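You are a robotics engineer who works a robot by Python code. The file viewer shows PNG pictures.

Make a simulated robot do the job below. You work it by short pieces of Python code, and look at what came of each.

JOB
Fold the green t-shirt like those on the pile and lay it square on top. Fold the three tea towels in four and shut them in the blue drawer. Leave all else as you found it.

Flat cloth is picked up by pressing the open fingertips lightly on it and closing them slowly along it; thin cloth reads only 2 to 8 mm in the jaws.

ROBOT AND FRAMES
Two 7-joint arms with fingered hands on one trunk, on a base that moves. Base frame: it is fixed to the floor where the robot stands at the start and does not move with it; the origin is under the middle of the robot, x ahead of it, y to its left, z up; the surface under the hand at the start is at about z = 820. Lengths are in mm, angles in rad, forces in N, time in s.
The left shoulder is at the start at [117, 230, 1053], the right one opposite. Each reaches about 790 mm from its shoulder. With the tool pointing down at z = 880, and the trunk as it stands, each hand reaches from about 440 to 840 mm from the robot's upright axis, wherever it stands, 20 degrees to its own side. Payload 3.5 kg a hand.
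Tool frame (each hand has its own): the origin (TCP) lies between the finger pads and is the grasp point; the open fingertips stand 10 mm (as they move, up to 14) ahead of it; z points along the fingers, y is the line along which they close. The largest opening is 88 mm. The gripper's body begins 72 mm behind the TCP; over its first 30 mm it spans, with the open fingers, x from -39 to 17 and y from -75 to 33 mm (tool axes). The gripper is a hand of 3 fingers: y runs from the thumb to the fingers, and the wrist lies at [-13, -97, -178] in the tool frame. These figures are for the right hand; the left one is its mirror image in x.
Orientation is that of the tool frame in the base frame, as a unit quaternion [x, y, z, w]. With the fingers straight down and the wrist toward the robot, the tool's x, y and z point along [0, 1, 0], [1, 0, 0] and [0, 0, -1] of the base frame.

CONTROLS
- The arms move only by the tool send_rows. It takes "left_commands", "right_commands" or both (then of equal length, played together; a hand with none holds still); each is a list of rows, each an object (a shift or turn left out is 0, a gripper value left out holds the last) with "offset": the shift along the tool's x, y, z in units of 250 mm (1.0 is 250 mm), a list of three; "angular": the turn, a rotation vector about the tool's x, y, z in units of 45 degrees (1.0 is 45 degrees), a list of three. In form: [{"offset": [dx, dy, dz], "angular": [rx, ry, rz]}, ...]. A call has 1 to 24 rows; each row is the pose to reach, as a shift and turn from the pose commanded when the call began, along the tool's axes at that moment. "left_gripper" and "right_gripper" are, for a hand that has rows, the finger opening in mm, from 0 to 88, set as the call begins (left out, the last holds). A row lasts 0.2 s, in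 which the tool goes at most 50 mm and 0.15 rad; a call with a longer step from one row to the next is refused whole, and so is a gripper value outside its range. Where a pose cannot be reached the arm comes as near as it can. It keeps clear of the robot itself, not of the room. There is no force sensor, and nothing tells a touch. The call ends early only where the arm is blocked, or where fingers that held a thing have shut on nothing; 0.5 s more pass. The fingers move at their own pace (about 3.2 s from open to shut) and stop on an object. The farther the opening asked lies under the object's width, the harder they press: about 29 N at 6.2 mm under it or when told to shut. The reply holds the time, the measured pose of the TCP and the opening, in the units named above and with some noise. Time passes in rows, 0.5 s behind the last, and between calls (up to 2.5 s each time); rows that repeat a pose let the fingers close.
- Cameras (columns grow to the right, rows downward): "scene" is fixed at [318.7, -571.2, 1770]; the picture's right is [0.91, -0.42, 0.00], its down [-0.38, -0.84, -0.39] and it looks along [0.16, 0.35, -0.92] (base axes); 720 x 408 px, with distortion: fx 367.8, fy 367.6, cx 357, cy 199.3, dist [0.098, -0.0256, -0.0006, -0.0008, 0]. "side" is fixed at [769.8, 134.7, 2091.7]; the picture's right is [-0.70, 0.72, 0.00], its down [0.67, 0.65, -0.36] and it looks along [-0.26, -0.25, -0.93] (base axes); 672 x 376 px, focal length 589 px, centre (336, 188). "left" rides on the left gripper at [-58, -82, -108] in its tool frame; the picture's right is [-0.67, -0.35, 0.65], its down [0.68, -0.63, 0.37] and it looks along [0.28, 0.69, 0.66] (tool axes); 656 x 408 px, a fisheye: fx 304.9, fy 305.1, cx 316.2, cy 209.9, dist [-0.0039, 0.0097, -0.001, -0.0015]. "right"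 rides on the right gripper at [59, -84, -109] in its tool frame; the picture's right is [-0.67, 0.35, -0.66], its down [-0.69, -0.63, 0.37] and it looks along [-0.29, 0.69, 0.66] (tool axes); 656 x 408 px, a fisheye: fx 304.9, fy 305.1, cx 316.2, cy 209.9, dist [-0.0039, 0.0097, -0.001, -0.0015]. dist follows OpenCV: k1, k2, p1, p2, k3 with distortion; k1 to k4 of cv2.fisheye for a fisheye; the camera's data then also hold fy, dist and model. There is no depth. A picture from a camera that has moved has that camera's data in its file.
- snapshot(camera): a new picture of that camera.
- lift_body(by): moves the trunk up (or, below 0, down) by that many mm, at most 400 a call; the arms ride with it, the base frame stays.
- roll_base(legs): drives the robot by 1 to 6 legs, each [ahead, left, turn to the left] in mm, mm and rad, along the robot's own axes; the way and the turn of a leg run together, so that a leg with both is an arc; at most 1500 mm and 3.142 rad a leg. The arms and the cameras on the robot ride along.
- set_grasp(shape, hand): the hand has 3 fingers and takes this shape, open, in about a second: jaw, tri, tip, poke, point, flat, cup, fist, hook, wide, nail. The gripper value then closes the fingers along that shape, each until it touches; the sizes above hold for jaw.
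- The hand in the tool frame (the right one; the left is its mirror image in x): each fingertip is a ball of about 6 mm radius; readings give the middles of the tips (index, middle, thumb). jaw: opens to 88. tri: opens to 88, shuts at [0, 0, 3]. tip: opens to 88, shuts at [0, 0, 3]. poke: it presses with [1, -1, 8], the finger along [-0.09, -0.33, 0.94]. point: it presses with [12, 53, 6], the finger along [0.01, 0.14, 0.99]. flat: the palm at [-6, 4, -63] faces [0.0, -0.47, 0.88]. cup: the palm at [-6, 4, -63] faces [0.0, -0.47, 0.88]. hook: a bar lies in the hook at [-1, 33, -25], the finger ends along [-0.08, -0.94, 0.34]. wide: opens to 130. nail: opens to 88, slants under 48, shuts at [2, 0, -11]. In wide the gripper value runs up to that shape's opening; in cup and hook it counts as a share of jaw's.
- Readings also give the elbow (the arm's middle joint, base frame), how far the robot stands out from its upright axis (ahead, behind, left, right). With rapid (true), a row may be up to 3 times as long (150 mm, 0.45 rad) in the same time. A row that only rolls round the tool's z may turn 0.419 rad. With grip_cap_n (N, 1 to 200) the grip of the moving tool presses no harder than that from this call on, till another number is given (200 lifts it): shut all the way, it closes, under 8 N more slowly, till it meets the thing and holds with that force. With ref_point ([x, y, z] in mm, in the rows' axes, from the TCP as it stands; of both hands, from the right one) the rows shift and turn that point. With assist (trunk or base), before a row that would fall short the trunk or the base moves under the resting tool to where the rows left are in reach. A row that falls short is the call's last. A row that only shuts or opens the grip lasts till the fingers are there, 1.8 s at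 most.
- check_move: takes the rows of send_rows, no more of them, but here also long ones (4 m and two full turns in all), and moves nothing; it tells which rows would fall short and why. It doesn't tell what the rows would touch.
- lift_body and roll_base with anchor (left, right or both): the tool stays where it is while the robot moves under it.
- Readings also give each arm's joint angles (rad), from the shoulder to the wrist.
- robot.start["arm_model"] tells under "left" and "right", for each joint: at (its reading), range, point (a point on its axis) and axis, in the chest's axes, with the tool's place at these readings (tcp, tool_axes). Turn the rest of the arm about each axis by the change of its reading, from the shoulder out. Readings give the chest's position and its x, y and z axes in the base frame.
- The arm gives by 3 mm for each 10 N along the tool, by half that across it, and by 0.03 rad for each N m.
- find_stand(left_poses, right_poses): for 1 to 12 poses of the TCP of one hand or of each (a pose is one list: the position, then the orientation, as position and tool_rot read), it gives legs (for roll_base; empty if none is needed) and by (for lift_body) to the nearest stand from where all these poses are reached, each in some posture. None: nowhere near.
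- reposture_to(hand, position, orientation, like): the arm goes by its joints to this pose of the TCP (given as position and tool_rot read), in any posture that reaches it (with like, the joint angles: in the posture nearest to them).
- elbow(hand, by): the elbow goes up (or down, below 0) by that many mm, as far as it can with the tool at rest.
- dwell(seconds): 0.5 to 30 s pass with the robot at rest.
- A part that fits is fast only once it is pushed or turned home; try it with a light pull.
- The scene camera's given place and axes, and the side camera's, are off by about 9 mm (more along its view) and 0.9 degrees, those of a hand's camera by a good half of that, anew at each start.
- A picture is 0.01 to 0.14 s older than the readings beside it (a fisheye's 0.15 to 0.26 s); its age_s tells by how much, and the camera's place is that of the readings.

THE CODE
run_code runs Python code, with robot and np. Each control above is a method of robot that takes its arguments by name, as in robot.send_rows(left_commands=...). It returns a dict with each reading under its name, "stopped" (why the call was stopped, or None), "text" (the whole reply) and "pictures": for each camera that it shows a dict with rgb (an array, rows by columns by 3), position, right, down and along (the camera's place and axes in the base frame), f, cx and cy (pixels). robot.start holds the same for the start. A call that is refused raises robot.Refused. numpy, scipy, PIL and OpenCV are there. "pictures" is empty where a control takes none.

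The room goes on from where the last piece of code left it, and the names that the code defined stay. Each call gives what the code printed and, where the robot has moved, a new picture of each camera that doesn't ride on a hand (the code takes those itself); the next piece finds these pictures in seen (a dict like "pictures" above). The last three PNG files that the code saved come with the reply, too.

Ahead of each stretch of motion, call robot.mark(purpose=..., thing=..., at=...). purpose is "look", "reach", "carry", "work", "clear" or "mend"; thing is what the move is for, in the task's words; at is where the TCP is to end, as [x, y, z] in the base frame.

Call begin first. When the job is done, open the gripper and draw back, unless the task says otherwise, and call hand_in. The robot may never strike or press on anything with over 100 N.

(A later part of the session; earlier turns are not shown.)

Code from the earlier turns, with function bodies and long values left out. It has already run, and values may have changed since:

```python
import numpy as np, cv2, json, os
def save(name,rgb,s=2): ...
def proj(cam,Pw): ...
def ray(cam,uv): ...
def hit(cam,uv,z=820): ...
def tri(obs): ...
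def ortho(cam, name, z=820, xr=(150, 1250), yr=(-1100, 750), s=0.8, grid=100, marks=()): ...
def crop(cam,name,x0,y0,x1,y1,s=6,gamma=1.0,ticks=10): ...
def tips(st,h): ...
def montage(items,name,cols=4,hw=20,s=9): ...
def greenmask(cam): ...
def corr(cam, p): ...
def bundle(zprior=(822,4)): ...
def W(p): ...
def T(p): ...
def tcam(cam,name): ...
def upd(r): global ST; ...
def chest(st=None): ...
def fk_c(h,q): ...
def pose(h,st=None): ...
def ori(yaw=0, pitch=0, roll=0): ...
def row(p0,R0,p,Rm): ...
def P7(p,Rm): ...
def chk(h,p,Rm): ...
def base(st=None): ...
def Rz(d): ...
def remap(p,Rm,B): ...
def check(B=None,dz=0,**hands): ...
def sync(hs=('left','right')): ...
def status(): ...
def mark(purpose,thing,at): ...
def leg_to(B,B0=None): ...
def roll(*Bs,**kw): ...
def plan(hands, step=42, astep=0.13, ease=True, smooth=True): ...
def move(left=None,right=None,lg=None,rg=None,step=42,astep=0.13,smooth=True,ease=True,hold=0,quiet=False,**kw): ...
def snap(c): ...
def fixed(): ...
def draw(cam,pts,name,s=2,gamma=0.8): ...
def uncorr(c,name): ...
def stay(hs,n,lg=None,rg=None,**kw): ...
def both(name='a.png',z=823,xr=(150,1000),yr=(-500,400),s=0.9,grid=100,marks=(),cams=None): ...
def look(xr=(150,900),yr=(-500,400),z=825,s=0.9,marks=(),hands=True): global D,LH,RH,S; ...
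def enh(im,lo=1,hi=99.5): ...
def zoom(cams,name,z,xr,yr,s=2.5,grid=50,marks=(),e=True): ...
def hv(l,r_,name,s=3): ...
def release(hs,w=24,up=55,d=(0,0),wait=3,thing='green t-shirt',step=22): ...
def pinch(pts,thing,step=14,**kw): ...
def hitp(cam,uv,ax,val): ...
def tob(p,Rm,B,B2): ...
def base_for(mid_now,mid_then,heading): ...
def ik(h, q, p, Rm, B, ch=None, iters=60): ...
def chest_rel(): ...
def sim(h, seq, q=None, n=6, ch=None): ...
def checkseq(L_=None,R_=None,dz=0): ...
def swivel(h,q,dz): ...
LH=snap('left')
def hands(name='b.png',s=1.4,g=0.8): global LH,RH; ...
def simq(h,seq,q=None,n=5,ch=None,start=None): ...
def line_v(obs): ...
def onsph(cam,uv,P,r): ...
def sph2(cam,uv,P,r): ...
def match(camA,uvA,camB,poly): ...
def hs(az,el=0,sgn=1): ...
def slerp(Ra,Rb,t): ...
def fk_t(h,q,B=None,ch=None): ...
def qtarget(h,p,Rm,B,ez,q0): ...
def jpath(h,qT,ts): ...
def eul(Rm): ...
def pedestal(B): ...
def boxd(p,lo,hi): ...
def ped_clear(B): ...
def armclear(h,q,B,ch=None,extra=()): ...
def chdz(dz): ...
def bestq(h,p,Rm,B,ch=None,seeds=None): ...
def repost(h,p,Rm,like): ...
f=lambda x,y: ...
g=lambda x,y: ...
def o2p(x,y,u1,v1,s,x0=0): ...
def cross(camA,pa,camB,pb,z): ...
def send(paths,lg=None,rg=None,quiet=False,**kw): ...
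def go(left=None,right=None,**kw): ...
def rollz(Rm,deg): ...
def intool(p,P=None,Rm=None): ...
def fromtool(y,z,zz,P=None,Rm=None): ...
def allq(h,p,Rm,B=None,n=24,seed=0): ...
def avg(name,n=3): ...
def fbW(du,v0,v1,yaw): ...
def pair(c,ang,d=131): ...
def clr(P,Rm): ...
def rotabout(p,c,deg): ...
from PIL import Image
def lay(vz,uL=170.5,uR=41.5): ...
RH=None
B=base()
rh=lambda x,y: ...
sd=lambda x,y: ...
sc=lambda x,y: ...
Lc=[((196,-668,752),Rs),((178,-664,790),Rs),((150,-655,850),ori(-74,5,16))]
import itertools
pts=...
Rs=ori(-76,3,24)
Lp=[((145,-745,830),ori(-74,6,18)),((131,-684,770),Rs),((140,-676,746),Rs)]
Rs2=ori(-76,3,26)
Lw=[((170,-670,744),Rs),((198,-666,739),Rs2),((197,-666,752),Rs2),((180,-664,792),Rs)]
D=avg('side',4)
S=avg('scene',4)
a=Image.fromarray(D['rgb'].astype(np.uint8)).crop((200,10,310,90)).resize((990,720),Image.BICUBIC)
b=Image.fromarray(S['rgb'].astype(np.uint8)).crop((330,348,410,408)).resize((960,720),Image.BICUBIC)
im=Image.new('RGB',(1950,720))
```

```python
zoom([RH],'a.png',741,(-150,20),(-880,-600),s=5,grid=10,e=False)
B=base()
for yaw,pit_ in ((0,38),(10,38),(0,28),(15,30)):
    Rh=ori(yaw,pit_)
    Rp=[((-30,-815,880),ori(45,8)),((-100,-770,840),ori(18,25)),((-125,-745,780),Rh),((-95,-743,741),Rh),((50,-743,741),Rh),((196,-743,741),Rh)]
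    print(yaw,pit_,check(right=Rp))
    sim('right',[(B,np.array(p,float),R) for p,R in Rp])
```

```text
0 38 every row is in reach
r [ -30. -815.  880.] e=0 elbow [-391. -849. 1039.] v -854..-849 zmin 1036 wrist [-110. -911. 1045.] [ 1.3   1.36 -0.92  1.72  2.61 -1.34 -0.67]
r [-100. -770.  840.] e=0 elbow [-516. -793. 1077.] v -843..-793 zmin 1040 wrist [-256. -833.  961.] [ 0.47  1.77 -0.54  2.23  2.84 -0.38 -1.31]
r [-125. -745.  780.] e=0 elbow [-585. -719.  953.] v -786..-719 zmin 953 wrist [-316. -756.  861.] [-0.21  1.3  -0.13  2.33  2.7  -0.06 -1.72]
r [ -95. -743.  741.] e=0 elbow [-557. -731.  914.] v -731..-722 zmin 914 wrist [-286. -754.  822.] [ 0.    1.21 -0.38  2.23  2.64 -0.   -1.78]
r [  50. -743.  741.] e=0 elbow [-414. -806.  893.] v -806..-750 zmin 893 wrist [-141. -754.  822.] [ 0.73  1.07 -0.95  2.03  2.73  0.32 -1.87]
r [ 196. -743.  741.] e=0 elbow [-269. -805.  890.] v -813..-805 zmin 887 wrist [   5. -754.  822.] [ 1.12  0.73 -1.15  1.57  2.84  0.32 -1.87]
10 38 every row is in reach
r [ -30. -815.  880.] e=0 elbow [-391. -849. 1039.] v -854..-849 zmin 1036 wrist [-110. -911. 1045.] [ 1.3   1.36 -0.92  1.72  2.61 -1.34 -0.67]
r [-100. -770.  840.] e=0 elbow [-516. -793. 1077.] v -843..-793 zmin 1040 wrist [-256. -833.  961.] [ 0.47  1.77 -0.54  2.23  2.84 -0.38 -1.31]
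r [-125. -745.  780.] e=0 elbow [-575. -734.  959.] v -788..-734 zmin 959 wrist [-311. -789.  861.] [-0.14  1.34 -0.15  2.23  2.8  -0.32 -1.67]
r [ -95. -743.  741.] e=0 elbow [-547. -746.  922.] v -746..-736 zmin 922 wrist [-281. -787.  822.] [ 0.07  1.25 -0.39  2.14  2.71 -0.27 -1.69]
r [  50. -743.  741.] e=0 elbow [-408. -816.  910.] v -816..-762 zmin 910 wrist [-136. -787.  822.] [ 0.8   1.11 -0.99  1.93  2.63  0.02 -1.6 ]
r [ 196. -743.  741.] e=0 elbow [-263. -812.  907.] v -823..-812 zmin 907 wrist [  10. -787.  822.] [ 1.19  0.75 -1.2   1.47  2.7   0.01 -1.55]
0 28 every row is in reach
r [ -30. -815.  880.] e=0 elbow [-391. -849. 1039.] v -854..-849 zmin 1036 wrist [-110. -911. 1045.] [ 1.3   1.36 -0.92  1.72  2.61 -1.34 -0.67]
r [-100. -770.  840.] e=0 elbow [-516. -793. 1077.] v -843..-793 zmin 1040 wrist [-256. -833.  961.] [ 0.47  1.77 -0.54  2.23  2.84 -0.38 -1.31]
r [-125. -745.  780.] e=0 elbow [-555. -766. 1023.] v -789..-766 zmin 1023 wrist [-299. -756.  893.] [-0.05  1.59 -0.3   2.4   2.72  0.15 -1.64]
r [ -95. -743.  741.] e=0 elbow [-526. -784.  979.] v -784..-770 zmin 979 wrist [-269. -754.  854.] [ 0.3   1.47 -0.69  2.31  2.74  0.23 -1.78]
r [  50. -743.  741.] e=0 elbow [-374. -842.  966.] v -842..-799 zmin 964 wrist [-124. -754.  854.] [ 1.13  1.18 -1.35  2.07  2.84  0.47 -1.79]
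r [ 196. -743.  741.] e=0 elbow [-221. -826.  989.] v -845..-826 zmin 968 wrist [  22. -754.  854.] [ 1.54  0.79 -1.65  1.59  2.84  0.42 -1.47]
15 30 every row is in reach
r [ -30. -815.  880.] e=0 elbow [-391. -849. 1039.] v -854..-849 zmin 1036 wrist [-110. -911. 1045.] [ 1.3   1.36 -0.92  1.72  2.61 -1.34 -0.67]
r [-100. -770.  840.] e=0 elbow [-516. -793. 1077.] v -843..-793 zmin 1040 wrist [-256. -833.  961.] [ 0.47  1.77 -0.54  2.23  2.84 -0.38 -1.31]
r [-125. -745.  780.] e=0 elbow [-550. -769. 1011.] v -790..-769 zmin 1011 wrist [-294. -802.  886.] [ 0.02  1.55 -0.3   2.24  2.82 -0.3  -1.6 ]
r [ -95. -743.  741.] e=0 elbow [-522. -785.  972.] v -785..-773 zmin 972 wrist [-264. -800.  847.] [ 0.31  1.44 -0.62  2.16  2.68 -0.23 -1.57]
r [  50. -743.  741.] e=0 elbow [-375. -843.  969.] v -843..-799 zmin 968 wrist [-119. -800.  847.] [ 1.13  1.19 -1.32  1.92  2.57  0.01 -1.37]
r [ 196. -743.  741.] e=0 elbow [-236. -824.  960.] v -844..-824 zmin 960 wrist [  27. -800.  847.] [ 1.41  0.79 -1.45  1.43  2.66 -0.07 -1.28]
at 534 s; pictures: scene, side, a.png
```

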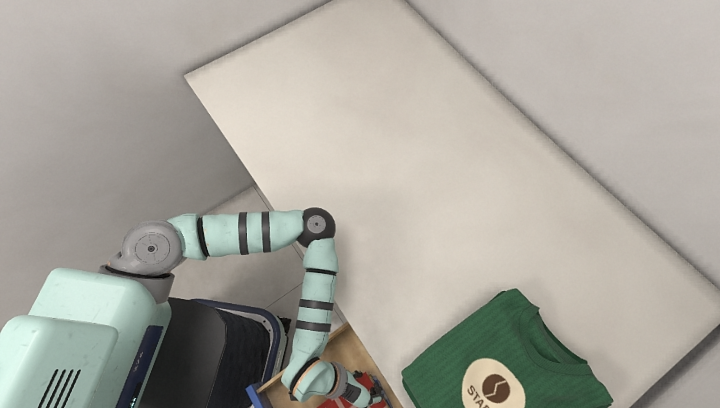

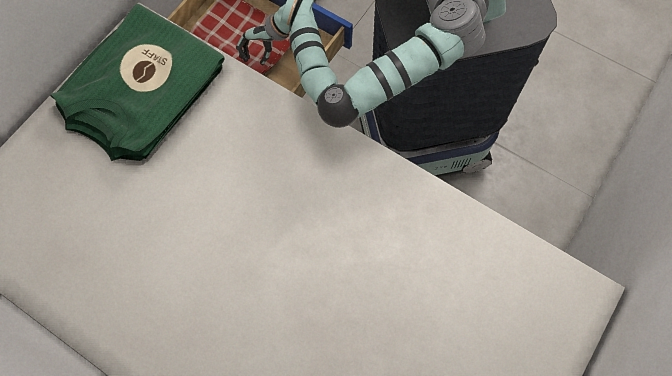

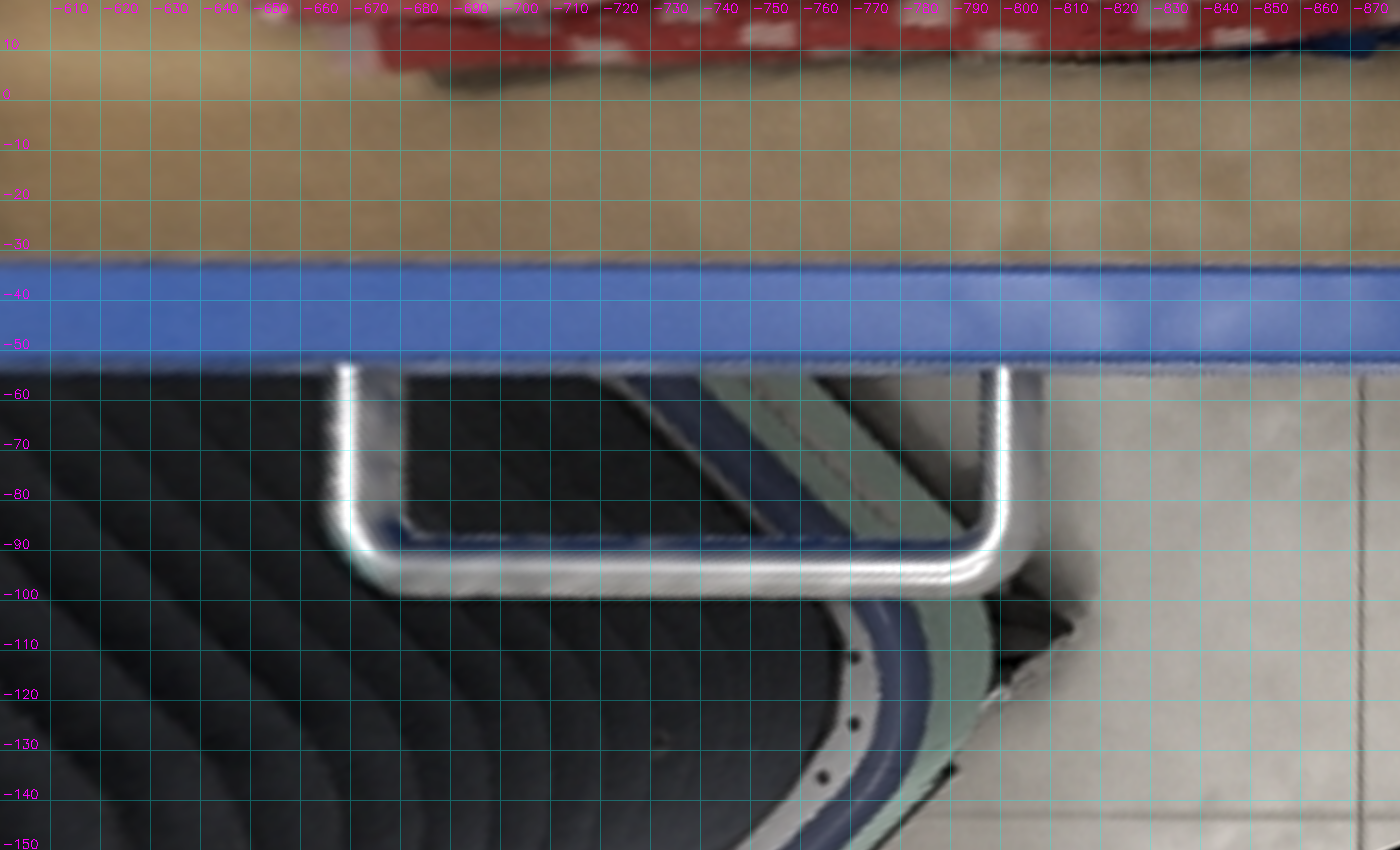

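```python
print([ (np.round(j['range'],2).tolist()) for j in (robot.start['arm_model']['right']['joints'] if isinstance(robot.start['arm_model']['right'],dict) and 'joints' in robot.start['arm_model']['right'] else [])])
for yaw,pit_ in ((28,22),(35,20),(22,24)):
    Rh=ori(yaw,pit_)
    Rp=[((-50,-810,872),ori(52,6)),((-125,-770,820),ori(yaw+8,16)),((-140,-745,755),Rh),((-130,-738,723),Rh),((20,-738,723),Rh),((172,-738,723),Rh),((110,-738,740),Rh)]
    print(yaw,pit_,check(right=Rp))
    sim('right',[(B,np.array(p,float),R) for p,R in Rp])
Lp=[((165,-640,860),ori(-72,5,16)),((190,-540,920),ori(-58,12,8)),((230,-430,950),ori(-45,18,0))]
print(check(left=Lp)); sim('left',[(B,np.array(p,float),R) for p,R in Lp])
```

```text
[]
28 22 every row is in reach
r [ -50. -810.  872.] e=0 elbow [-395. -848. 1040.] v -854..-848 zmin 1037 wrist [-114. -911. 1041.] [ 1.29  1.37 -0.93  1.74  2.66 -1.44 -0.74]
r [-125. -770.  820.] e=0 elbow [-499. -805. 1069.] v -843..-805 zmin 1040 wrist [-237. -865.  966.] [ 0.76  1.72 -0.79  2.1   2.74 -0.82 -1.16]
r [-140. -745.  755.] e=0 elbow [-517. -796. 1039.] v -804..-796 zmin 1039 wrist [-277. -831.  885.] [ 0.45  1.66 -0.74  2.15  2.84 -0.51 -1.57]
r [-130. -738.  723.] e=0 elbow [-509. -800. 1007.] v -800..-797 zmin 1007 wrist [-267. -824.  853.] [ 0.5   1.55 -0.84  2.1   2.72 -0.47 -1.55]
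r [  20. -738.  723.] e=0 elbow [-378. -843.  971.] v -843..-810 zmin 971 wrist [-117. -824.  853.] [ 1.12  1.2  -1.28  1.86  2.35 -0.36 -1.06]
r [ 172. -738.  723.] e=0 elbow [-237. -820.  947.] v -844..-820 zmin 947 wrist [  35. -824.  853.] [ 1.36  0.76 -1.32  1.33  2.39 -0.5  -0.97]
r [ 110. -738.  740.] e=0 elbow [-295. -842.  972.] v -842..-825 zmin 951 wrist [ -27. -824.  870.] [ 1.33  0.98 -1.36  1.62  2.34 -0.4  -0.93]
35 20 every row is in reach
r [ -50. -810.  872.] e=0 elbow [-395. -848. 1040.] v -854..-848 zmin 1037 wrist [-114. -911. 1041.] [ 1.29  1.37 -0.93  1.74  2.66 -1.44 -0.74]
r [-125. -770.  820.] e=0 elbow [-489. -812. 1056.] v -844..-812 zmin 1039 wrist [-224. -878.  966.] [ 0.81  1.66 -0.8   2.03  2.77 -0.98 -1.16]
r [-140. -745.  755.] e=0 elbow [-507. -802. 1033.] v -810..-802 zmin 1033 wrist [-262. -844.  891.] [ 0.55  1.63 -0.8   2.1   2.76 -0.67 -1.44]
r [-130. -738.  723.] e=0 elbow [-498. -806. 1003.] v -806..-803 zmin 1003 wrist [-252. -837.  859.] [ 0.58  1.53 -0.87  2.06  2.65 -0.63 -1.43]
r [  20. -738.  723.] e=0 elbow [-373. -839.  954.] v -839..-814 zmin 954 wrist [-102. -837.  859.] [ 1.07  1.15 -1.14  1.78  2.33 -0.61 -1.  ]
r [ 172. -738.  723.] e=0 elbow [-226. -810.  932.] v -839..-810 zmin 932 wrist [  50. -837.  859.] [ 1.32  0.69 -1.18  1.21  2.37 -0.76 -0.96]
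r [ 110. -738.  740.] e=0 elbow [-289. -836.  951.] v -836..-816 zmin 934 wrist [ -12. -837.  876.] [ 1.26  0.92 -1.2   1.53  2.33 -0.67 -0.9 ]
22 24 every row is in reach
r [ -50. -810.  872.] e=0 elbow [-395. -848. 1040.] v -854..-848 zmin 1037 wrist [-114. -911. 1041.] [ 1.29  1.37 -0.93  1.74  2.66 -1.44 -0.74]
r [-125. -770.  820.] e=0 elbow [-505. -800. 1080.] v -842..-800 zmin 1041 wrist [-246. -853.  966.] [ 0.73  1.76 -0.78  2.16  2.71 -0.67 -1.15]
r [-140. -745.  755.] e=0 elbow [-532. -785. 1030.] v -798..-785 zmin 1030 wrist [-289. -818.  879.] [ 0.24  1.63 -0.56  2.19  2.84 -0.41 -1.61]
r [-130. -738.  723.] e=0 elbow [-523. -790.  998.] v -790..-786 zmin 998 wrist [-279. -811.  847.] [ 0.34  1.53 -0.7   2.14  2.72 -0.37 -1.58]
r [  20. -738.  723.] e=0 elbow [-382. -844.  980.] v -844..-802 zmin 980 wrist [-129. -811.  847.] [ 1.15  1.24 -1.36  1.92  2.37 -0.17 -1.13]
r [ 172. -738.  723.] e=0 elbow [-241. -826.  961.] v -847..-826 zmin 961 wrist [  23. -811.  847.] [ 1.4   0.8  -1.45  1.41  2.42 -0.26 -1.01]
r [ 110. -738.  740.] e=0 elbow [-296. -846.  989.] v -846..-831 zmin 966 wrist [ -39. -811.  864.] [ 1.4   1.02 -1.5   1.69  2.39 -0.17 -1.  ]
left hand would fall short: row 3 (row 3: joint 4 at its end (1 is at the shoulder); short by 98.0 mm and 0.209 rad; the last pose is in reach with the trunk moved by -100.0 mm
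l [ 165. -640.  860.] e=0 elbow [ 280. -322. 1027.] v -340..-322 zmin 996 wrist [  94. -541. 1028.] [ 1.6   0.87 -1.21  2.13  1.29 -1.79  1.63]
l [ 190. -540.  920.] e=3 elbow [ 297. -215. 1074.] v -306..-215 zmin 1034 wrist [ 109. -431. 1076.] [ 1.59  1.26 -1.08  2.49  1.43 -1.86  1.96]
l [ 230. -430.  950.] e=98 elbow [ 241.  -40. 1065.] v -189..-40 zmin 1025 wrist [ 188. -320. 1107.] [ 0.45  1.67  0.16  2.49  1.44 -1.62  1.84]
at 534 s; pictures: scene, side
```

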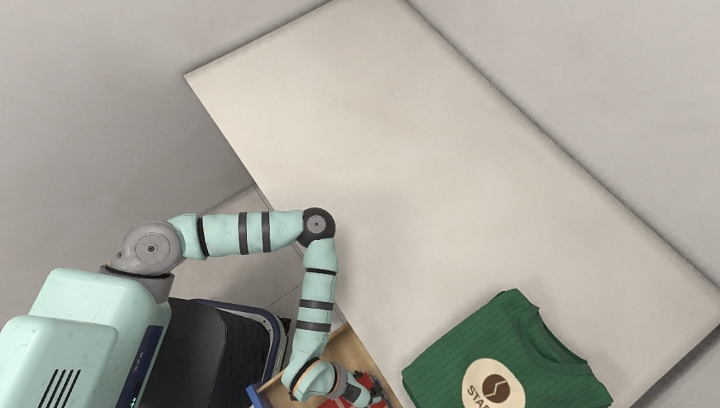

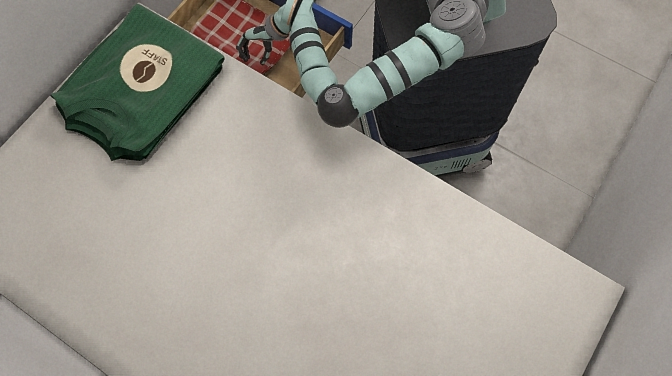

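```python
Rh=ori(30,22)
Rp=[((-50,-810,872),ori(52,6)),((-125,-770,820),ori(38,16)),((-142,-745,757),Rh),((-132,-738,724),Rh)]
Lp=[((170,-645,860),ori(-72,5,17)),((215,-605,925),ori(-65,8,10)),((285,-565,955),ori(-58,11,3)),((320,-545,960),ori(-55,12,0))]
r_=check(left=Lp,right=Rp); print(r_)
sim('left',[(B,np.array(p,float),R) for p,R in Lp])
assert 'every row is in reach' in str(r_)
mark('reach','blue drawer',(-132,-738,724))
go(left=Lp,right=Rp,rg=0,step=36)
hands()
D=avg('side',4); S=avg('scene',4)
zoom([D],'a.png',733,(-80,260),(-980,-500),s=2.6,grid=25)
```

```text
every row is in reach
l [ 170. -645.  860.] e=0 elbow [ 279. -325. 1028.] v -341..-325 zmin 996 wrist [  96. -547. 1027.] [ 1.61  0.86 -1.22  2.1   1.29 -1.79  1.61]
l [ 215. -605.  925.] e=0 elbow [ 296. -255. 1064.] v -314..-255 zmin 1034 wrist [ 146. -499. 1089.] [ 1.62  1.12 -1.07  2.19  1.43 -1.7   1.59]
l [ 285. -565.  955.] e=0 elbow [ 294. -175. 1077.] v -241..-175 zmin 1066 wrist [ 217. -449. 1113.] [ 1.51  1.38 -0.93  2.16  1.46 -1.46  1.43]
l [ 320. -545.  960.] e=0 elbow [ 286. -142. 1082.] v -169..-142 zmin 1078 wrist [ 253. -425. 1116.] [ 1.44  1.49 -0.88  2.12  1.46 -1.31  1.33]
rows 10
t=536.8 base=[-253.2 -299.7  -44.9] stopped=None
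 l p=[ 320.2 -547.   959.3] err=[ 0.2 -2.  -0.7] rot_err=0.001 w=28.6 elbow=[ 287. -146. 1077.] q=[ 1.43  1.46 -0.87  2.1   1.46 -1.33  1.32]
 r p=[-132.5 -737.8  723.9] err=[-0.5  0.2 -0.1] rot_err=0.004 w=0.0 elbow=[-516. -793.  989.] q=[ 0.4   1.49 -0.68  2.09  2.57 -0.56 -1.37]
at 537 s; pictures: scene, side, b.png, a.png
```

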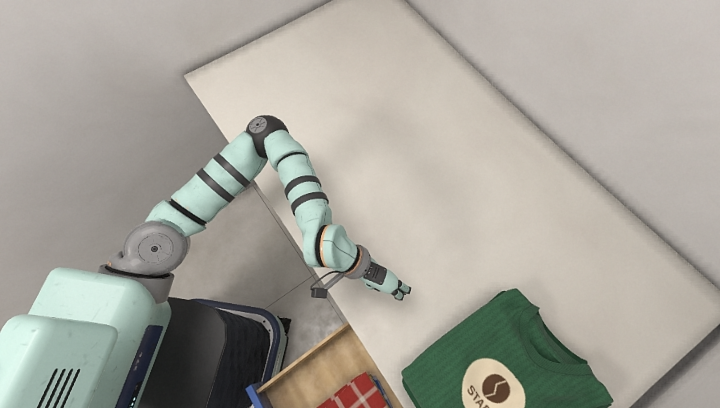

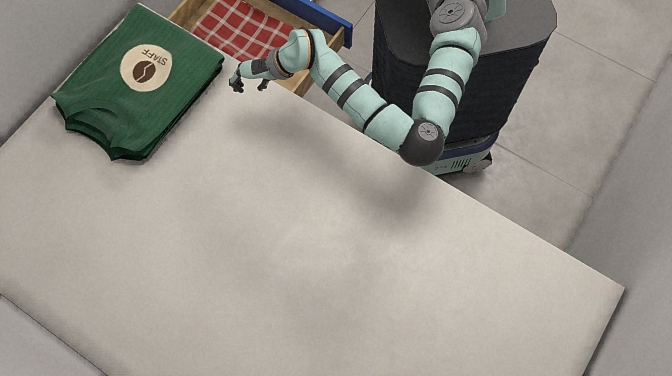

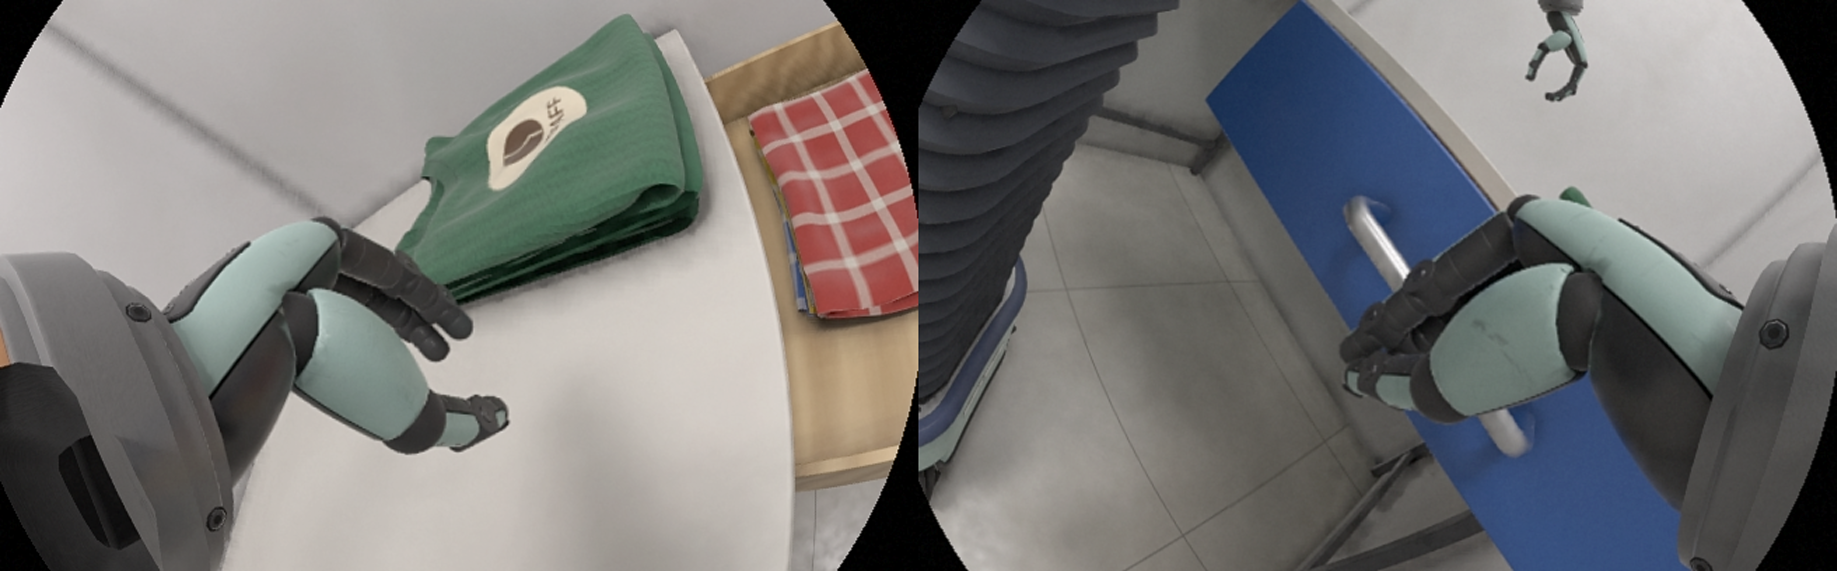

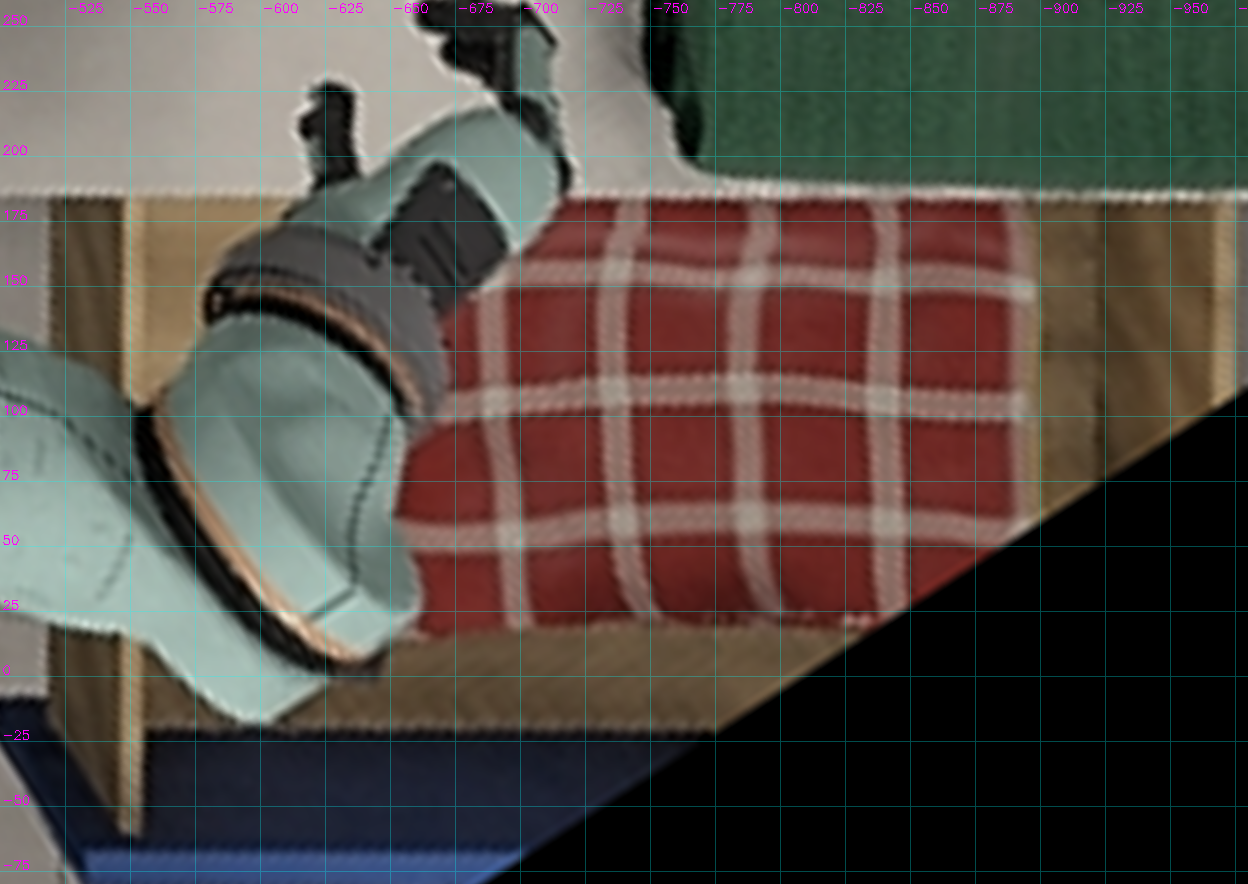

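```python
us=[-124,-116,-106,-92,-74,-54,-34,-14,6,26,46,66,86,104,120,133,143,150]
PR=[(np.array([u,-738,724.]),Rh) for u in us]
r_=check(right=PR); print(r_); assert 'every row is in reach' in str(r_)
mark('work','blue drawer',(170,-738,724))
send({'right':PR})
hands()
zoom([LH],'a.png',788,(120,260),(-980,-480),s=3.5,grid=20,e=False)
```

```text
every row is in reach
rows 18
t=540.8 base=[-253.3 -299.6  -44.9] stopped=None
 l p=[ 319.1 -546.5  960.2] err=[-0.9 -1.5  0.2] rot_err=0.003 w=28.6 elbow=[ 287. -147. 1078.] q=[ 1.42  1.46 -0.87  2.1   1.46 -1.32  1.32]
 r p=[ 145.2 -736.9  725.6] err=[-4.8  1.1  1.6] rot_err=0.009 w=0.0 elbow=[-265. -818.  922.] q=[ 1.22  0.78 -1.13  1.41  2.19 -0.62 -0.84]
at 541 s; pictures: scene, side, b.png, a.png
```

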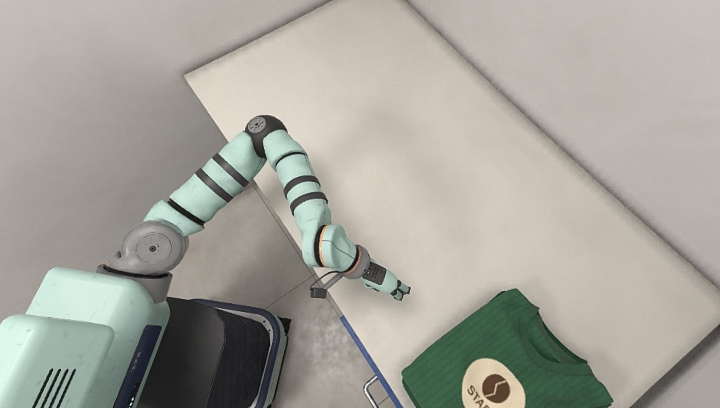

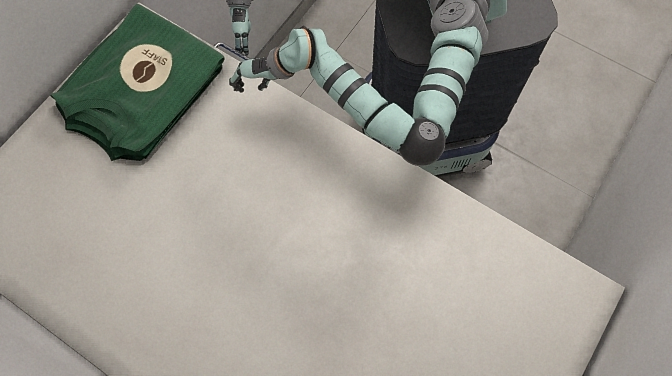

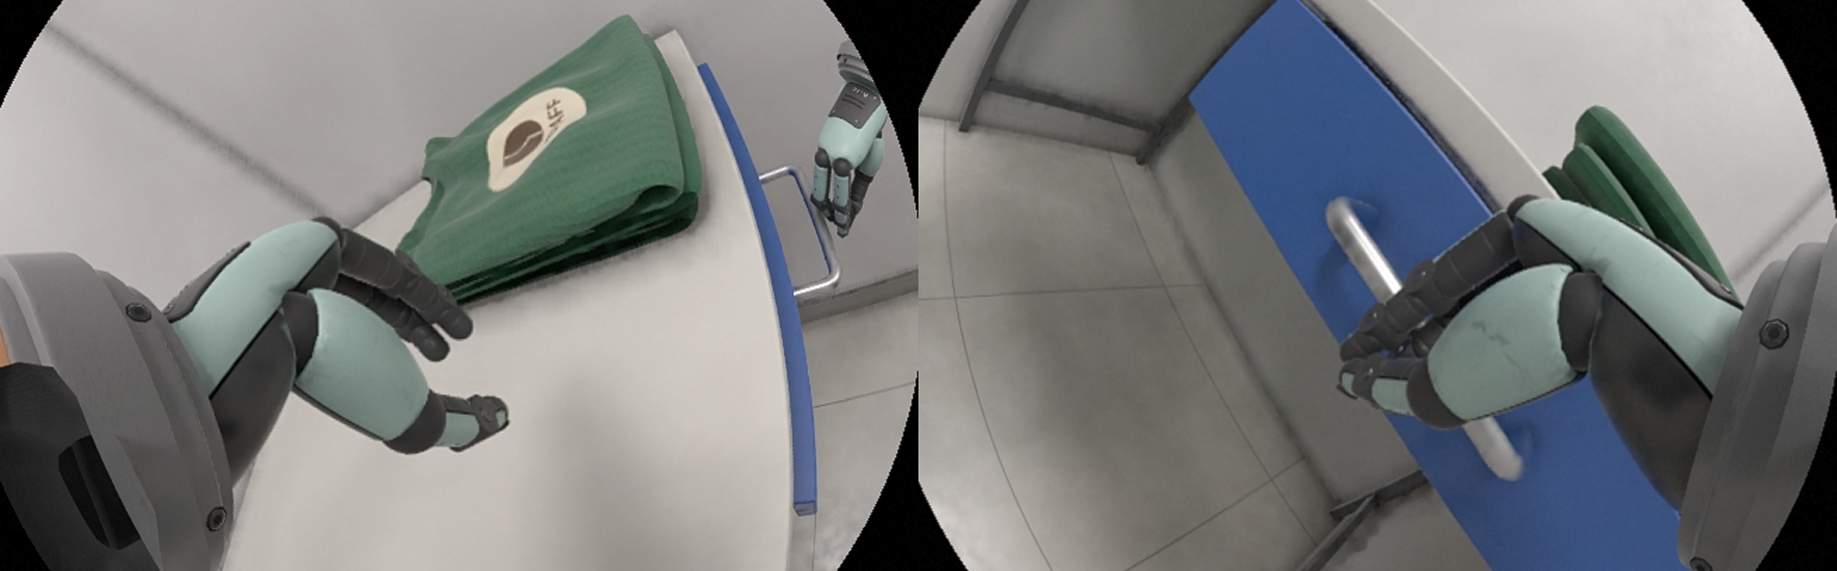

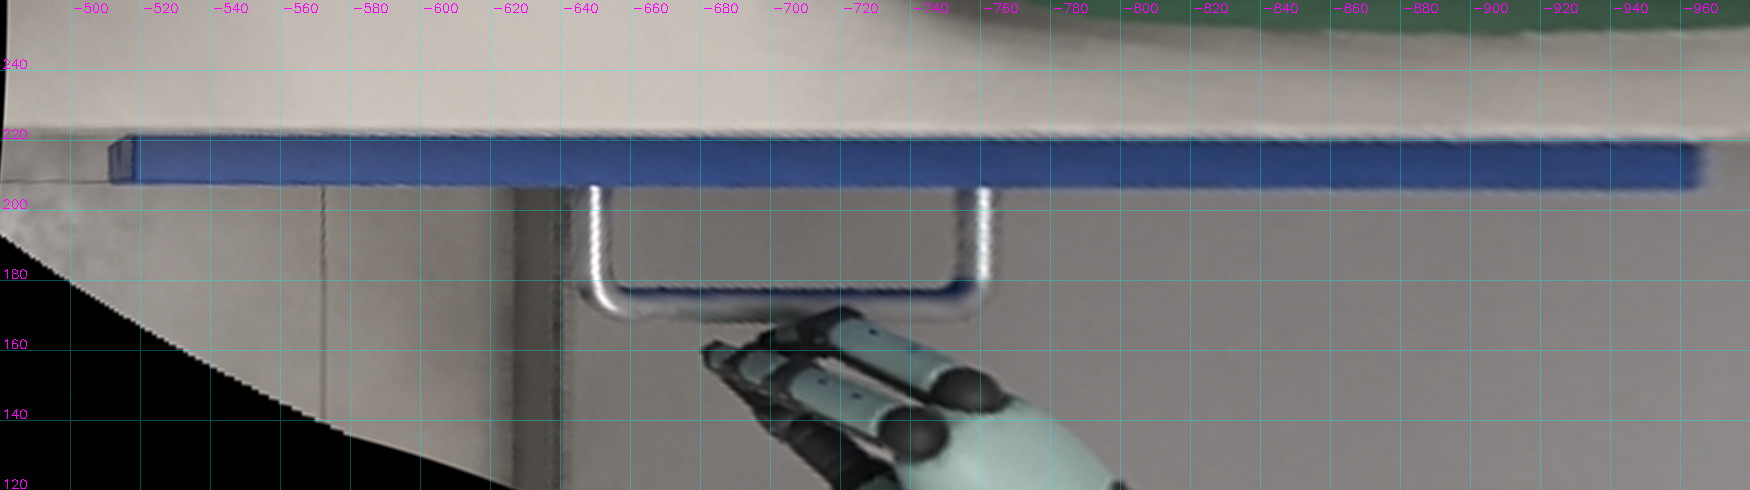

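```python
PR=[(np.array([u,-738,724.]),Rh) for u in (156,163,169,174,178,181,183)]
send({'right':PR})
hands()
zoom([LH,S:=avg('scene',4)],'a.png',741,(120,260),(-860,-620),s=4,grid=10,e=False)
```

```text
rows 7
t=542.4 base=[-253.4 -299.6  -44.9] stopped=None
 l p=[ 317.8 -546.2  961. ] err=[-2.2 -1.2  1. ] rot_err=0.003 w=28.6 elbow=[ 287. -147. 1078.] q=[ 1.42  1.46 -0.87  2.1   1.46 -1.32  1.32]
 r p=[ 175.7 -736.4  726.9] err=[-7.3  1.6  2.9] rot_err=0.013 w=0.0 elbow=[-234. -806.  918.] q=[ 1.26  0.68 -1.1   1.26  2.21 -0.67 -0.86]
at 542 s; pictures: scene, side, b.png, a.png
```

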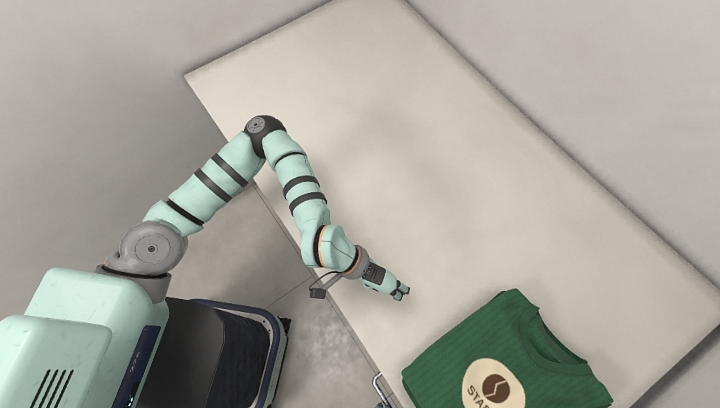

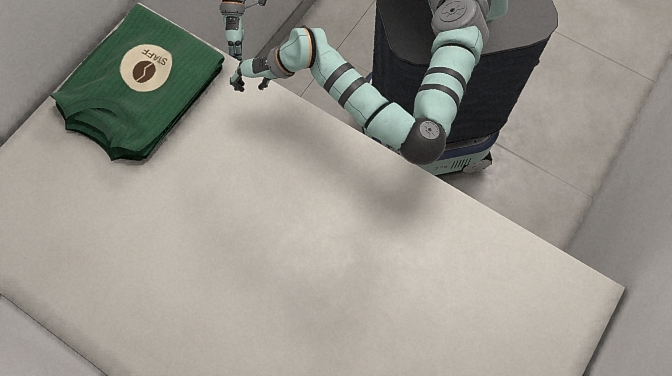

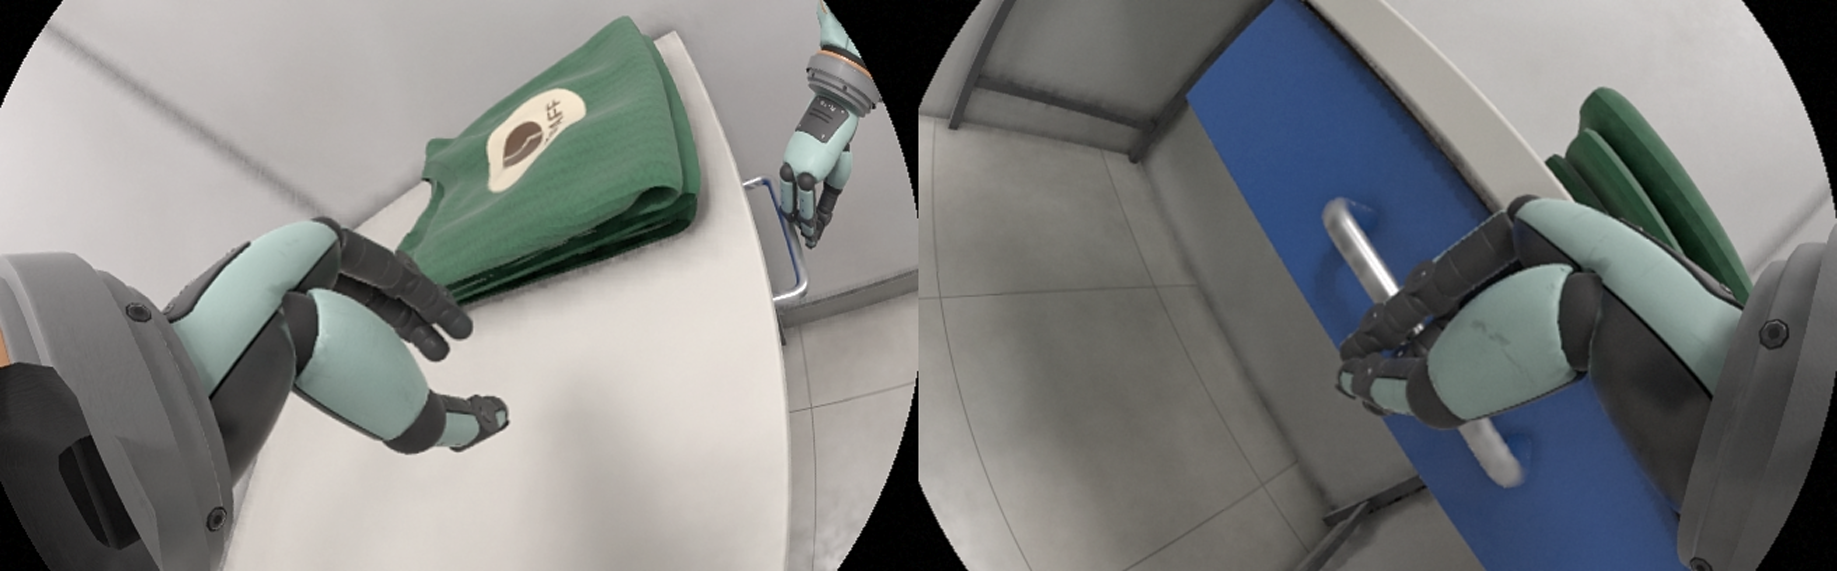

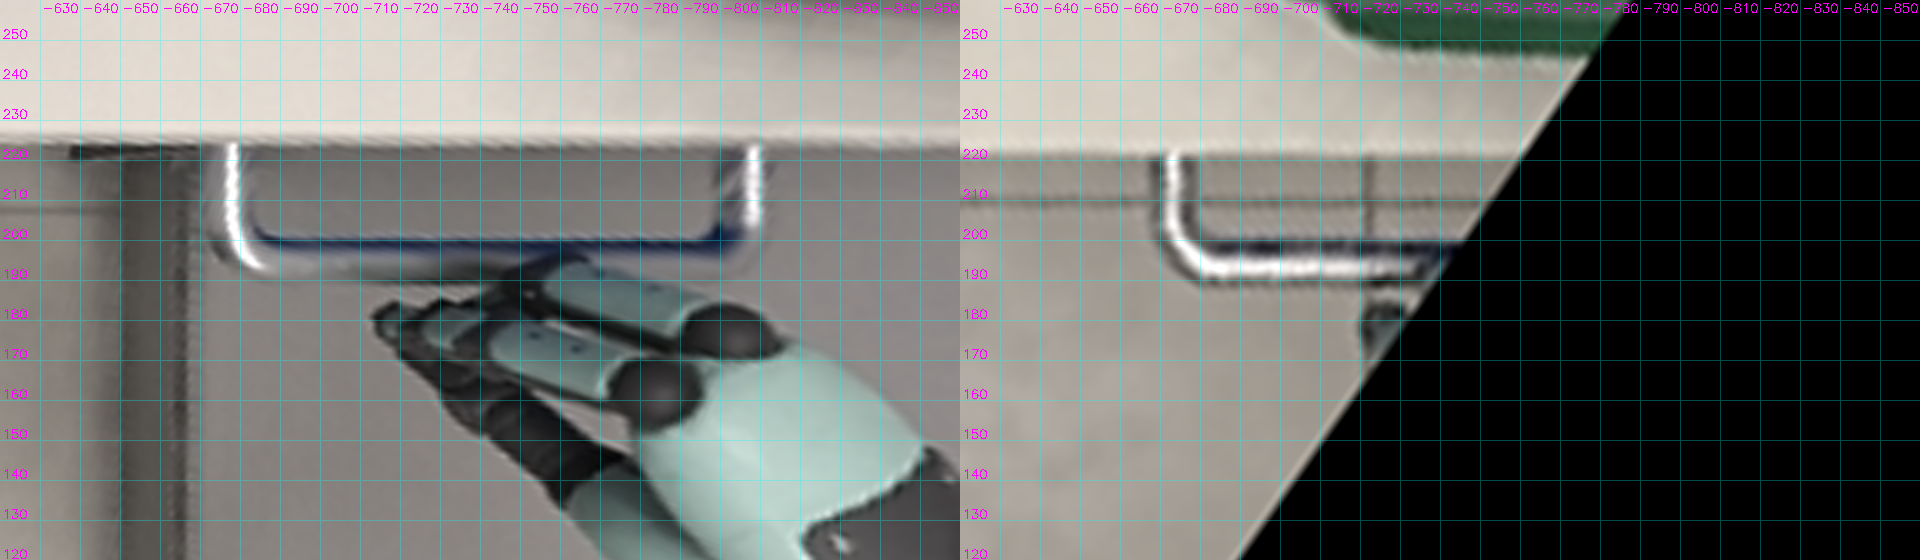

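```python
PR=[(np.array(p,float),Rh) for p in ((168,-738,724),(145,-738,728),(115,-738,738),(85,-738,755),(62,-738,776),(48,-738,796),(42,-738,808))]
r_=check(right=PR); print(r_); assert 'every row is in reach' in str(r_)
mark('clear','blue drawer',(42,-738,808))
send({'right':PR},rg=50)
hands()
S=avg('scene',6); D=avg('side',6)
s0=robot.start['pictures']['scene']['rgb']; d0=robot.start['pictures']['side']['rgb']
a=Image.fromarray(np.asarray(s0).astype(np.uint8)).crop((330,338,430,408)).resize((900,630),Image.BICUBIC)
b=Image.fromarray(S['rgb'].astype(np.uint8)).crop((330,338,430,408)).resize((900,630),Image.BICUBIC)
im=Image.new('RGB',(1800,630)); im.paste(a,(0,0)); im.paste(b,(900,0)); im.save('a.png')
im=Image.new('RGB',(1440,800))
im.paste(Image.fromarray(np.asarray(s0).astype(np.uint8)),(0,0)); im.paste(Image.fromarray(S['rgb'].astype(np.uint8)),(720,0))
im.paste(Image.fromarray(np.asarray(d0).astype(np.uint8)),(0,415)); im.paste(Image.fromarray(D['rgb'].astype(np.uint8)),(720,415)); im.save('c.png')
```

```text
every row is in reach
rows 7
t=544.1 base=[-253.3 -299.6  -44.9] stopped=None
 l p=[ 320.4 -546.7  959.2] err=[ 0.4 -1.7 -0.8] rot_err=0.001 w=28.6 elbow=[ 287. -146. 1078.] q=[ 1.42  1.46 -0.87  2.11  1.46 -1.33  1.32]
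 r p=[  41.  -738.6  808.5] err=[-1.  -0.6  0.5] rot_err=0.002 w=50.4 elbow=[-372. -848.  994.] q=[ 1.2   1.23 -1.09  1.92  2.18 -0.57 -0.64]
at 544 s; pictures: scene, side, b.png, a.png, c.png
```

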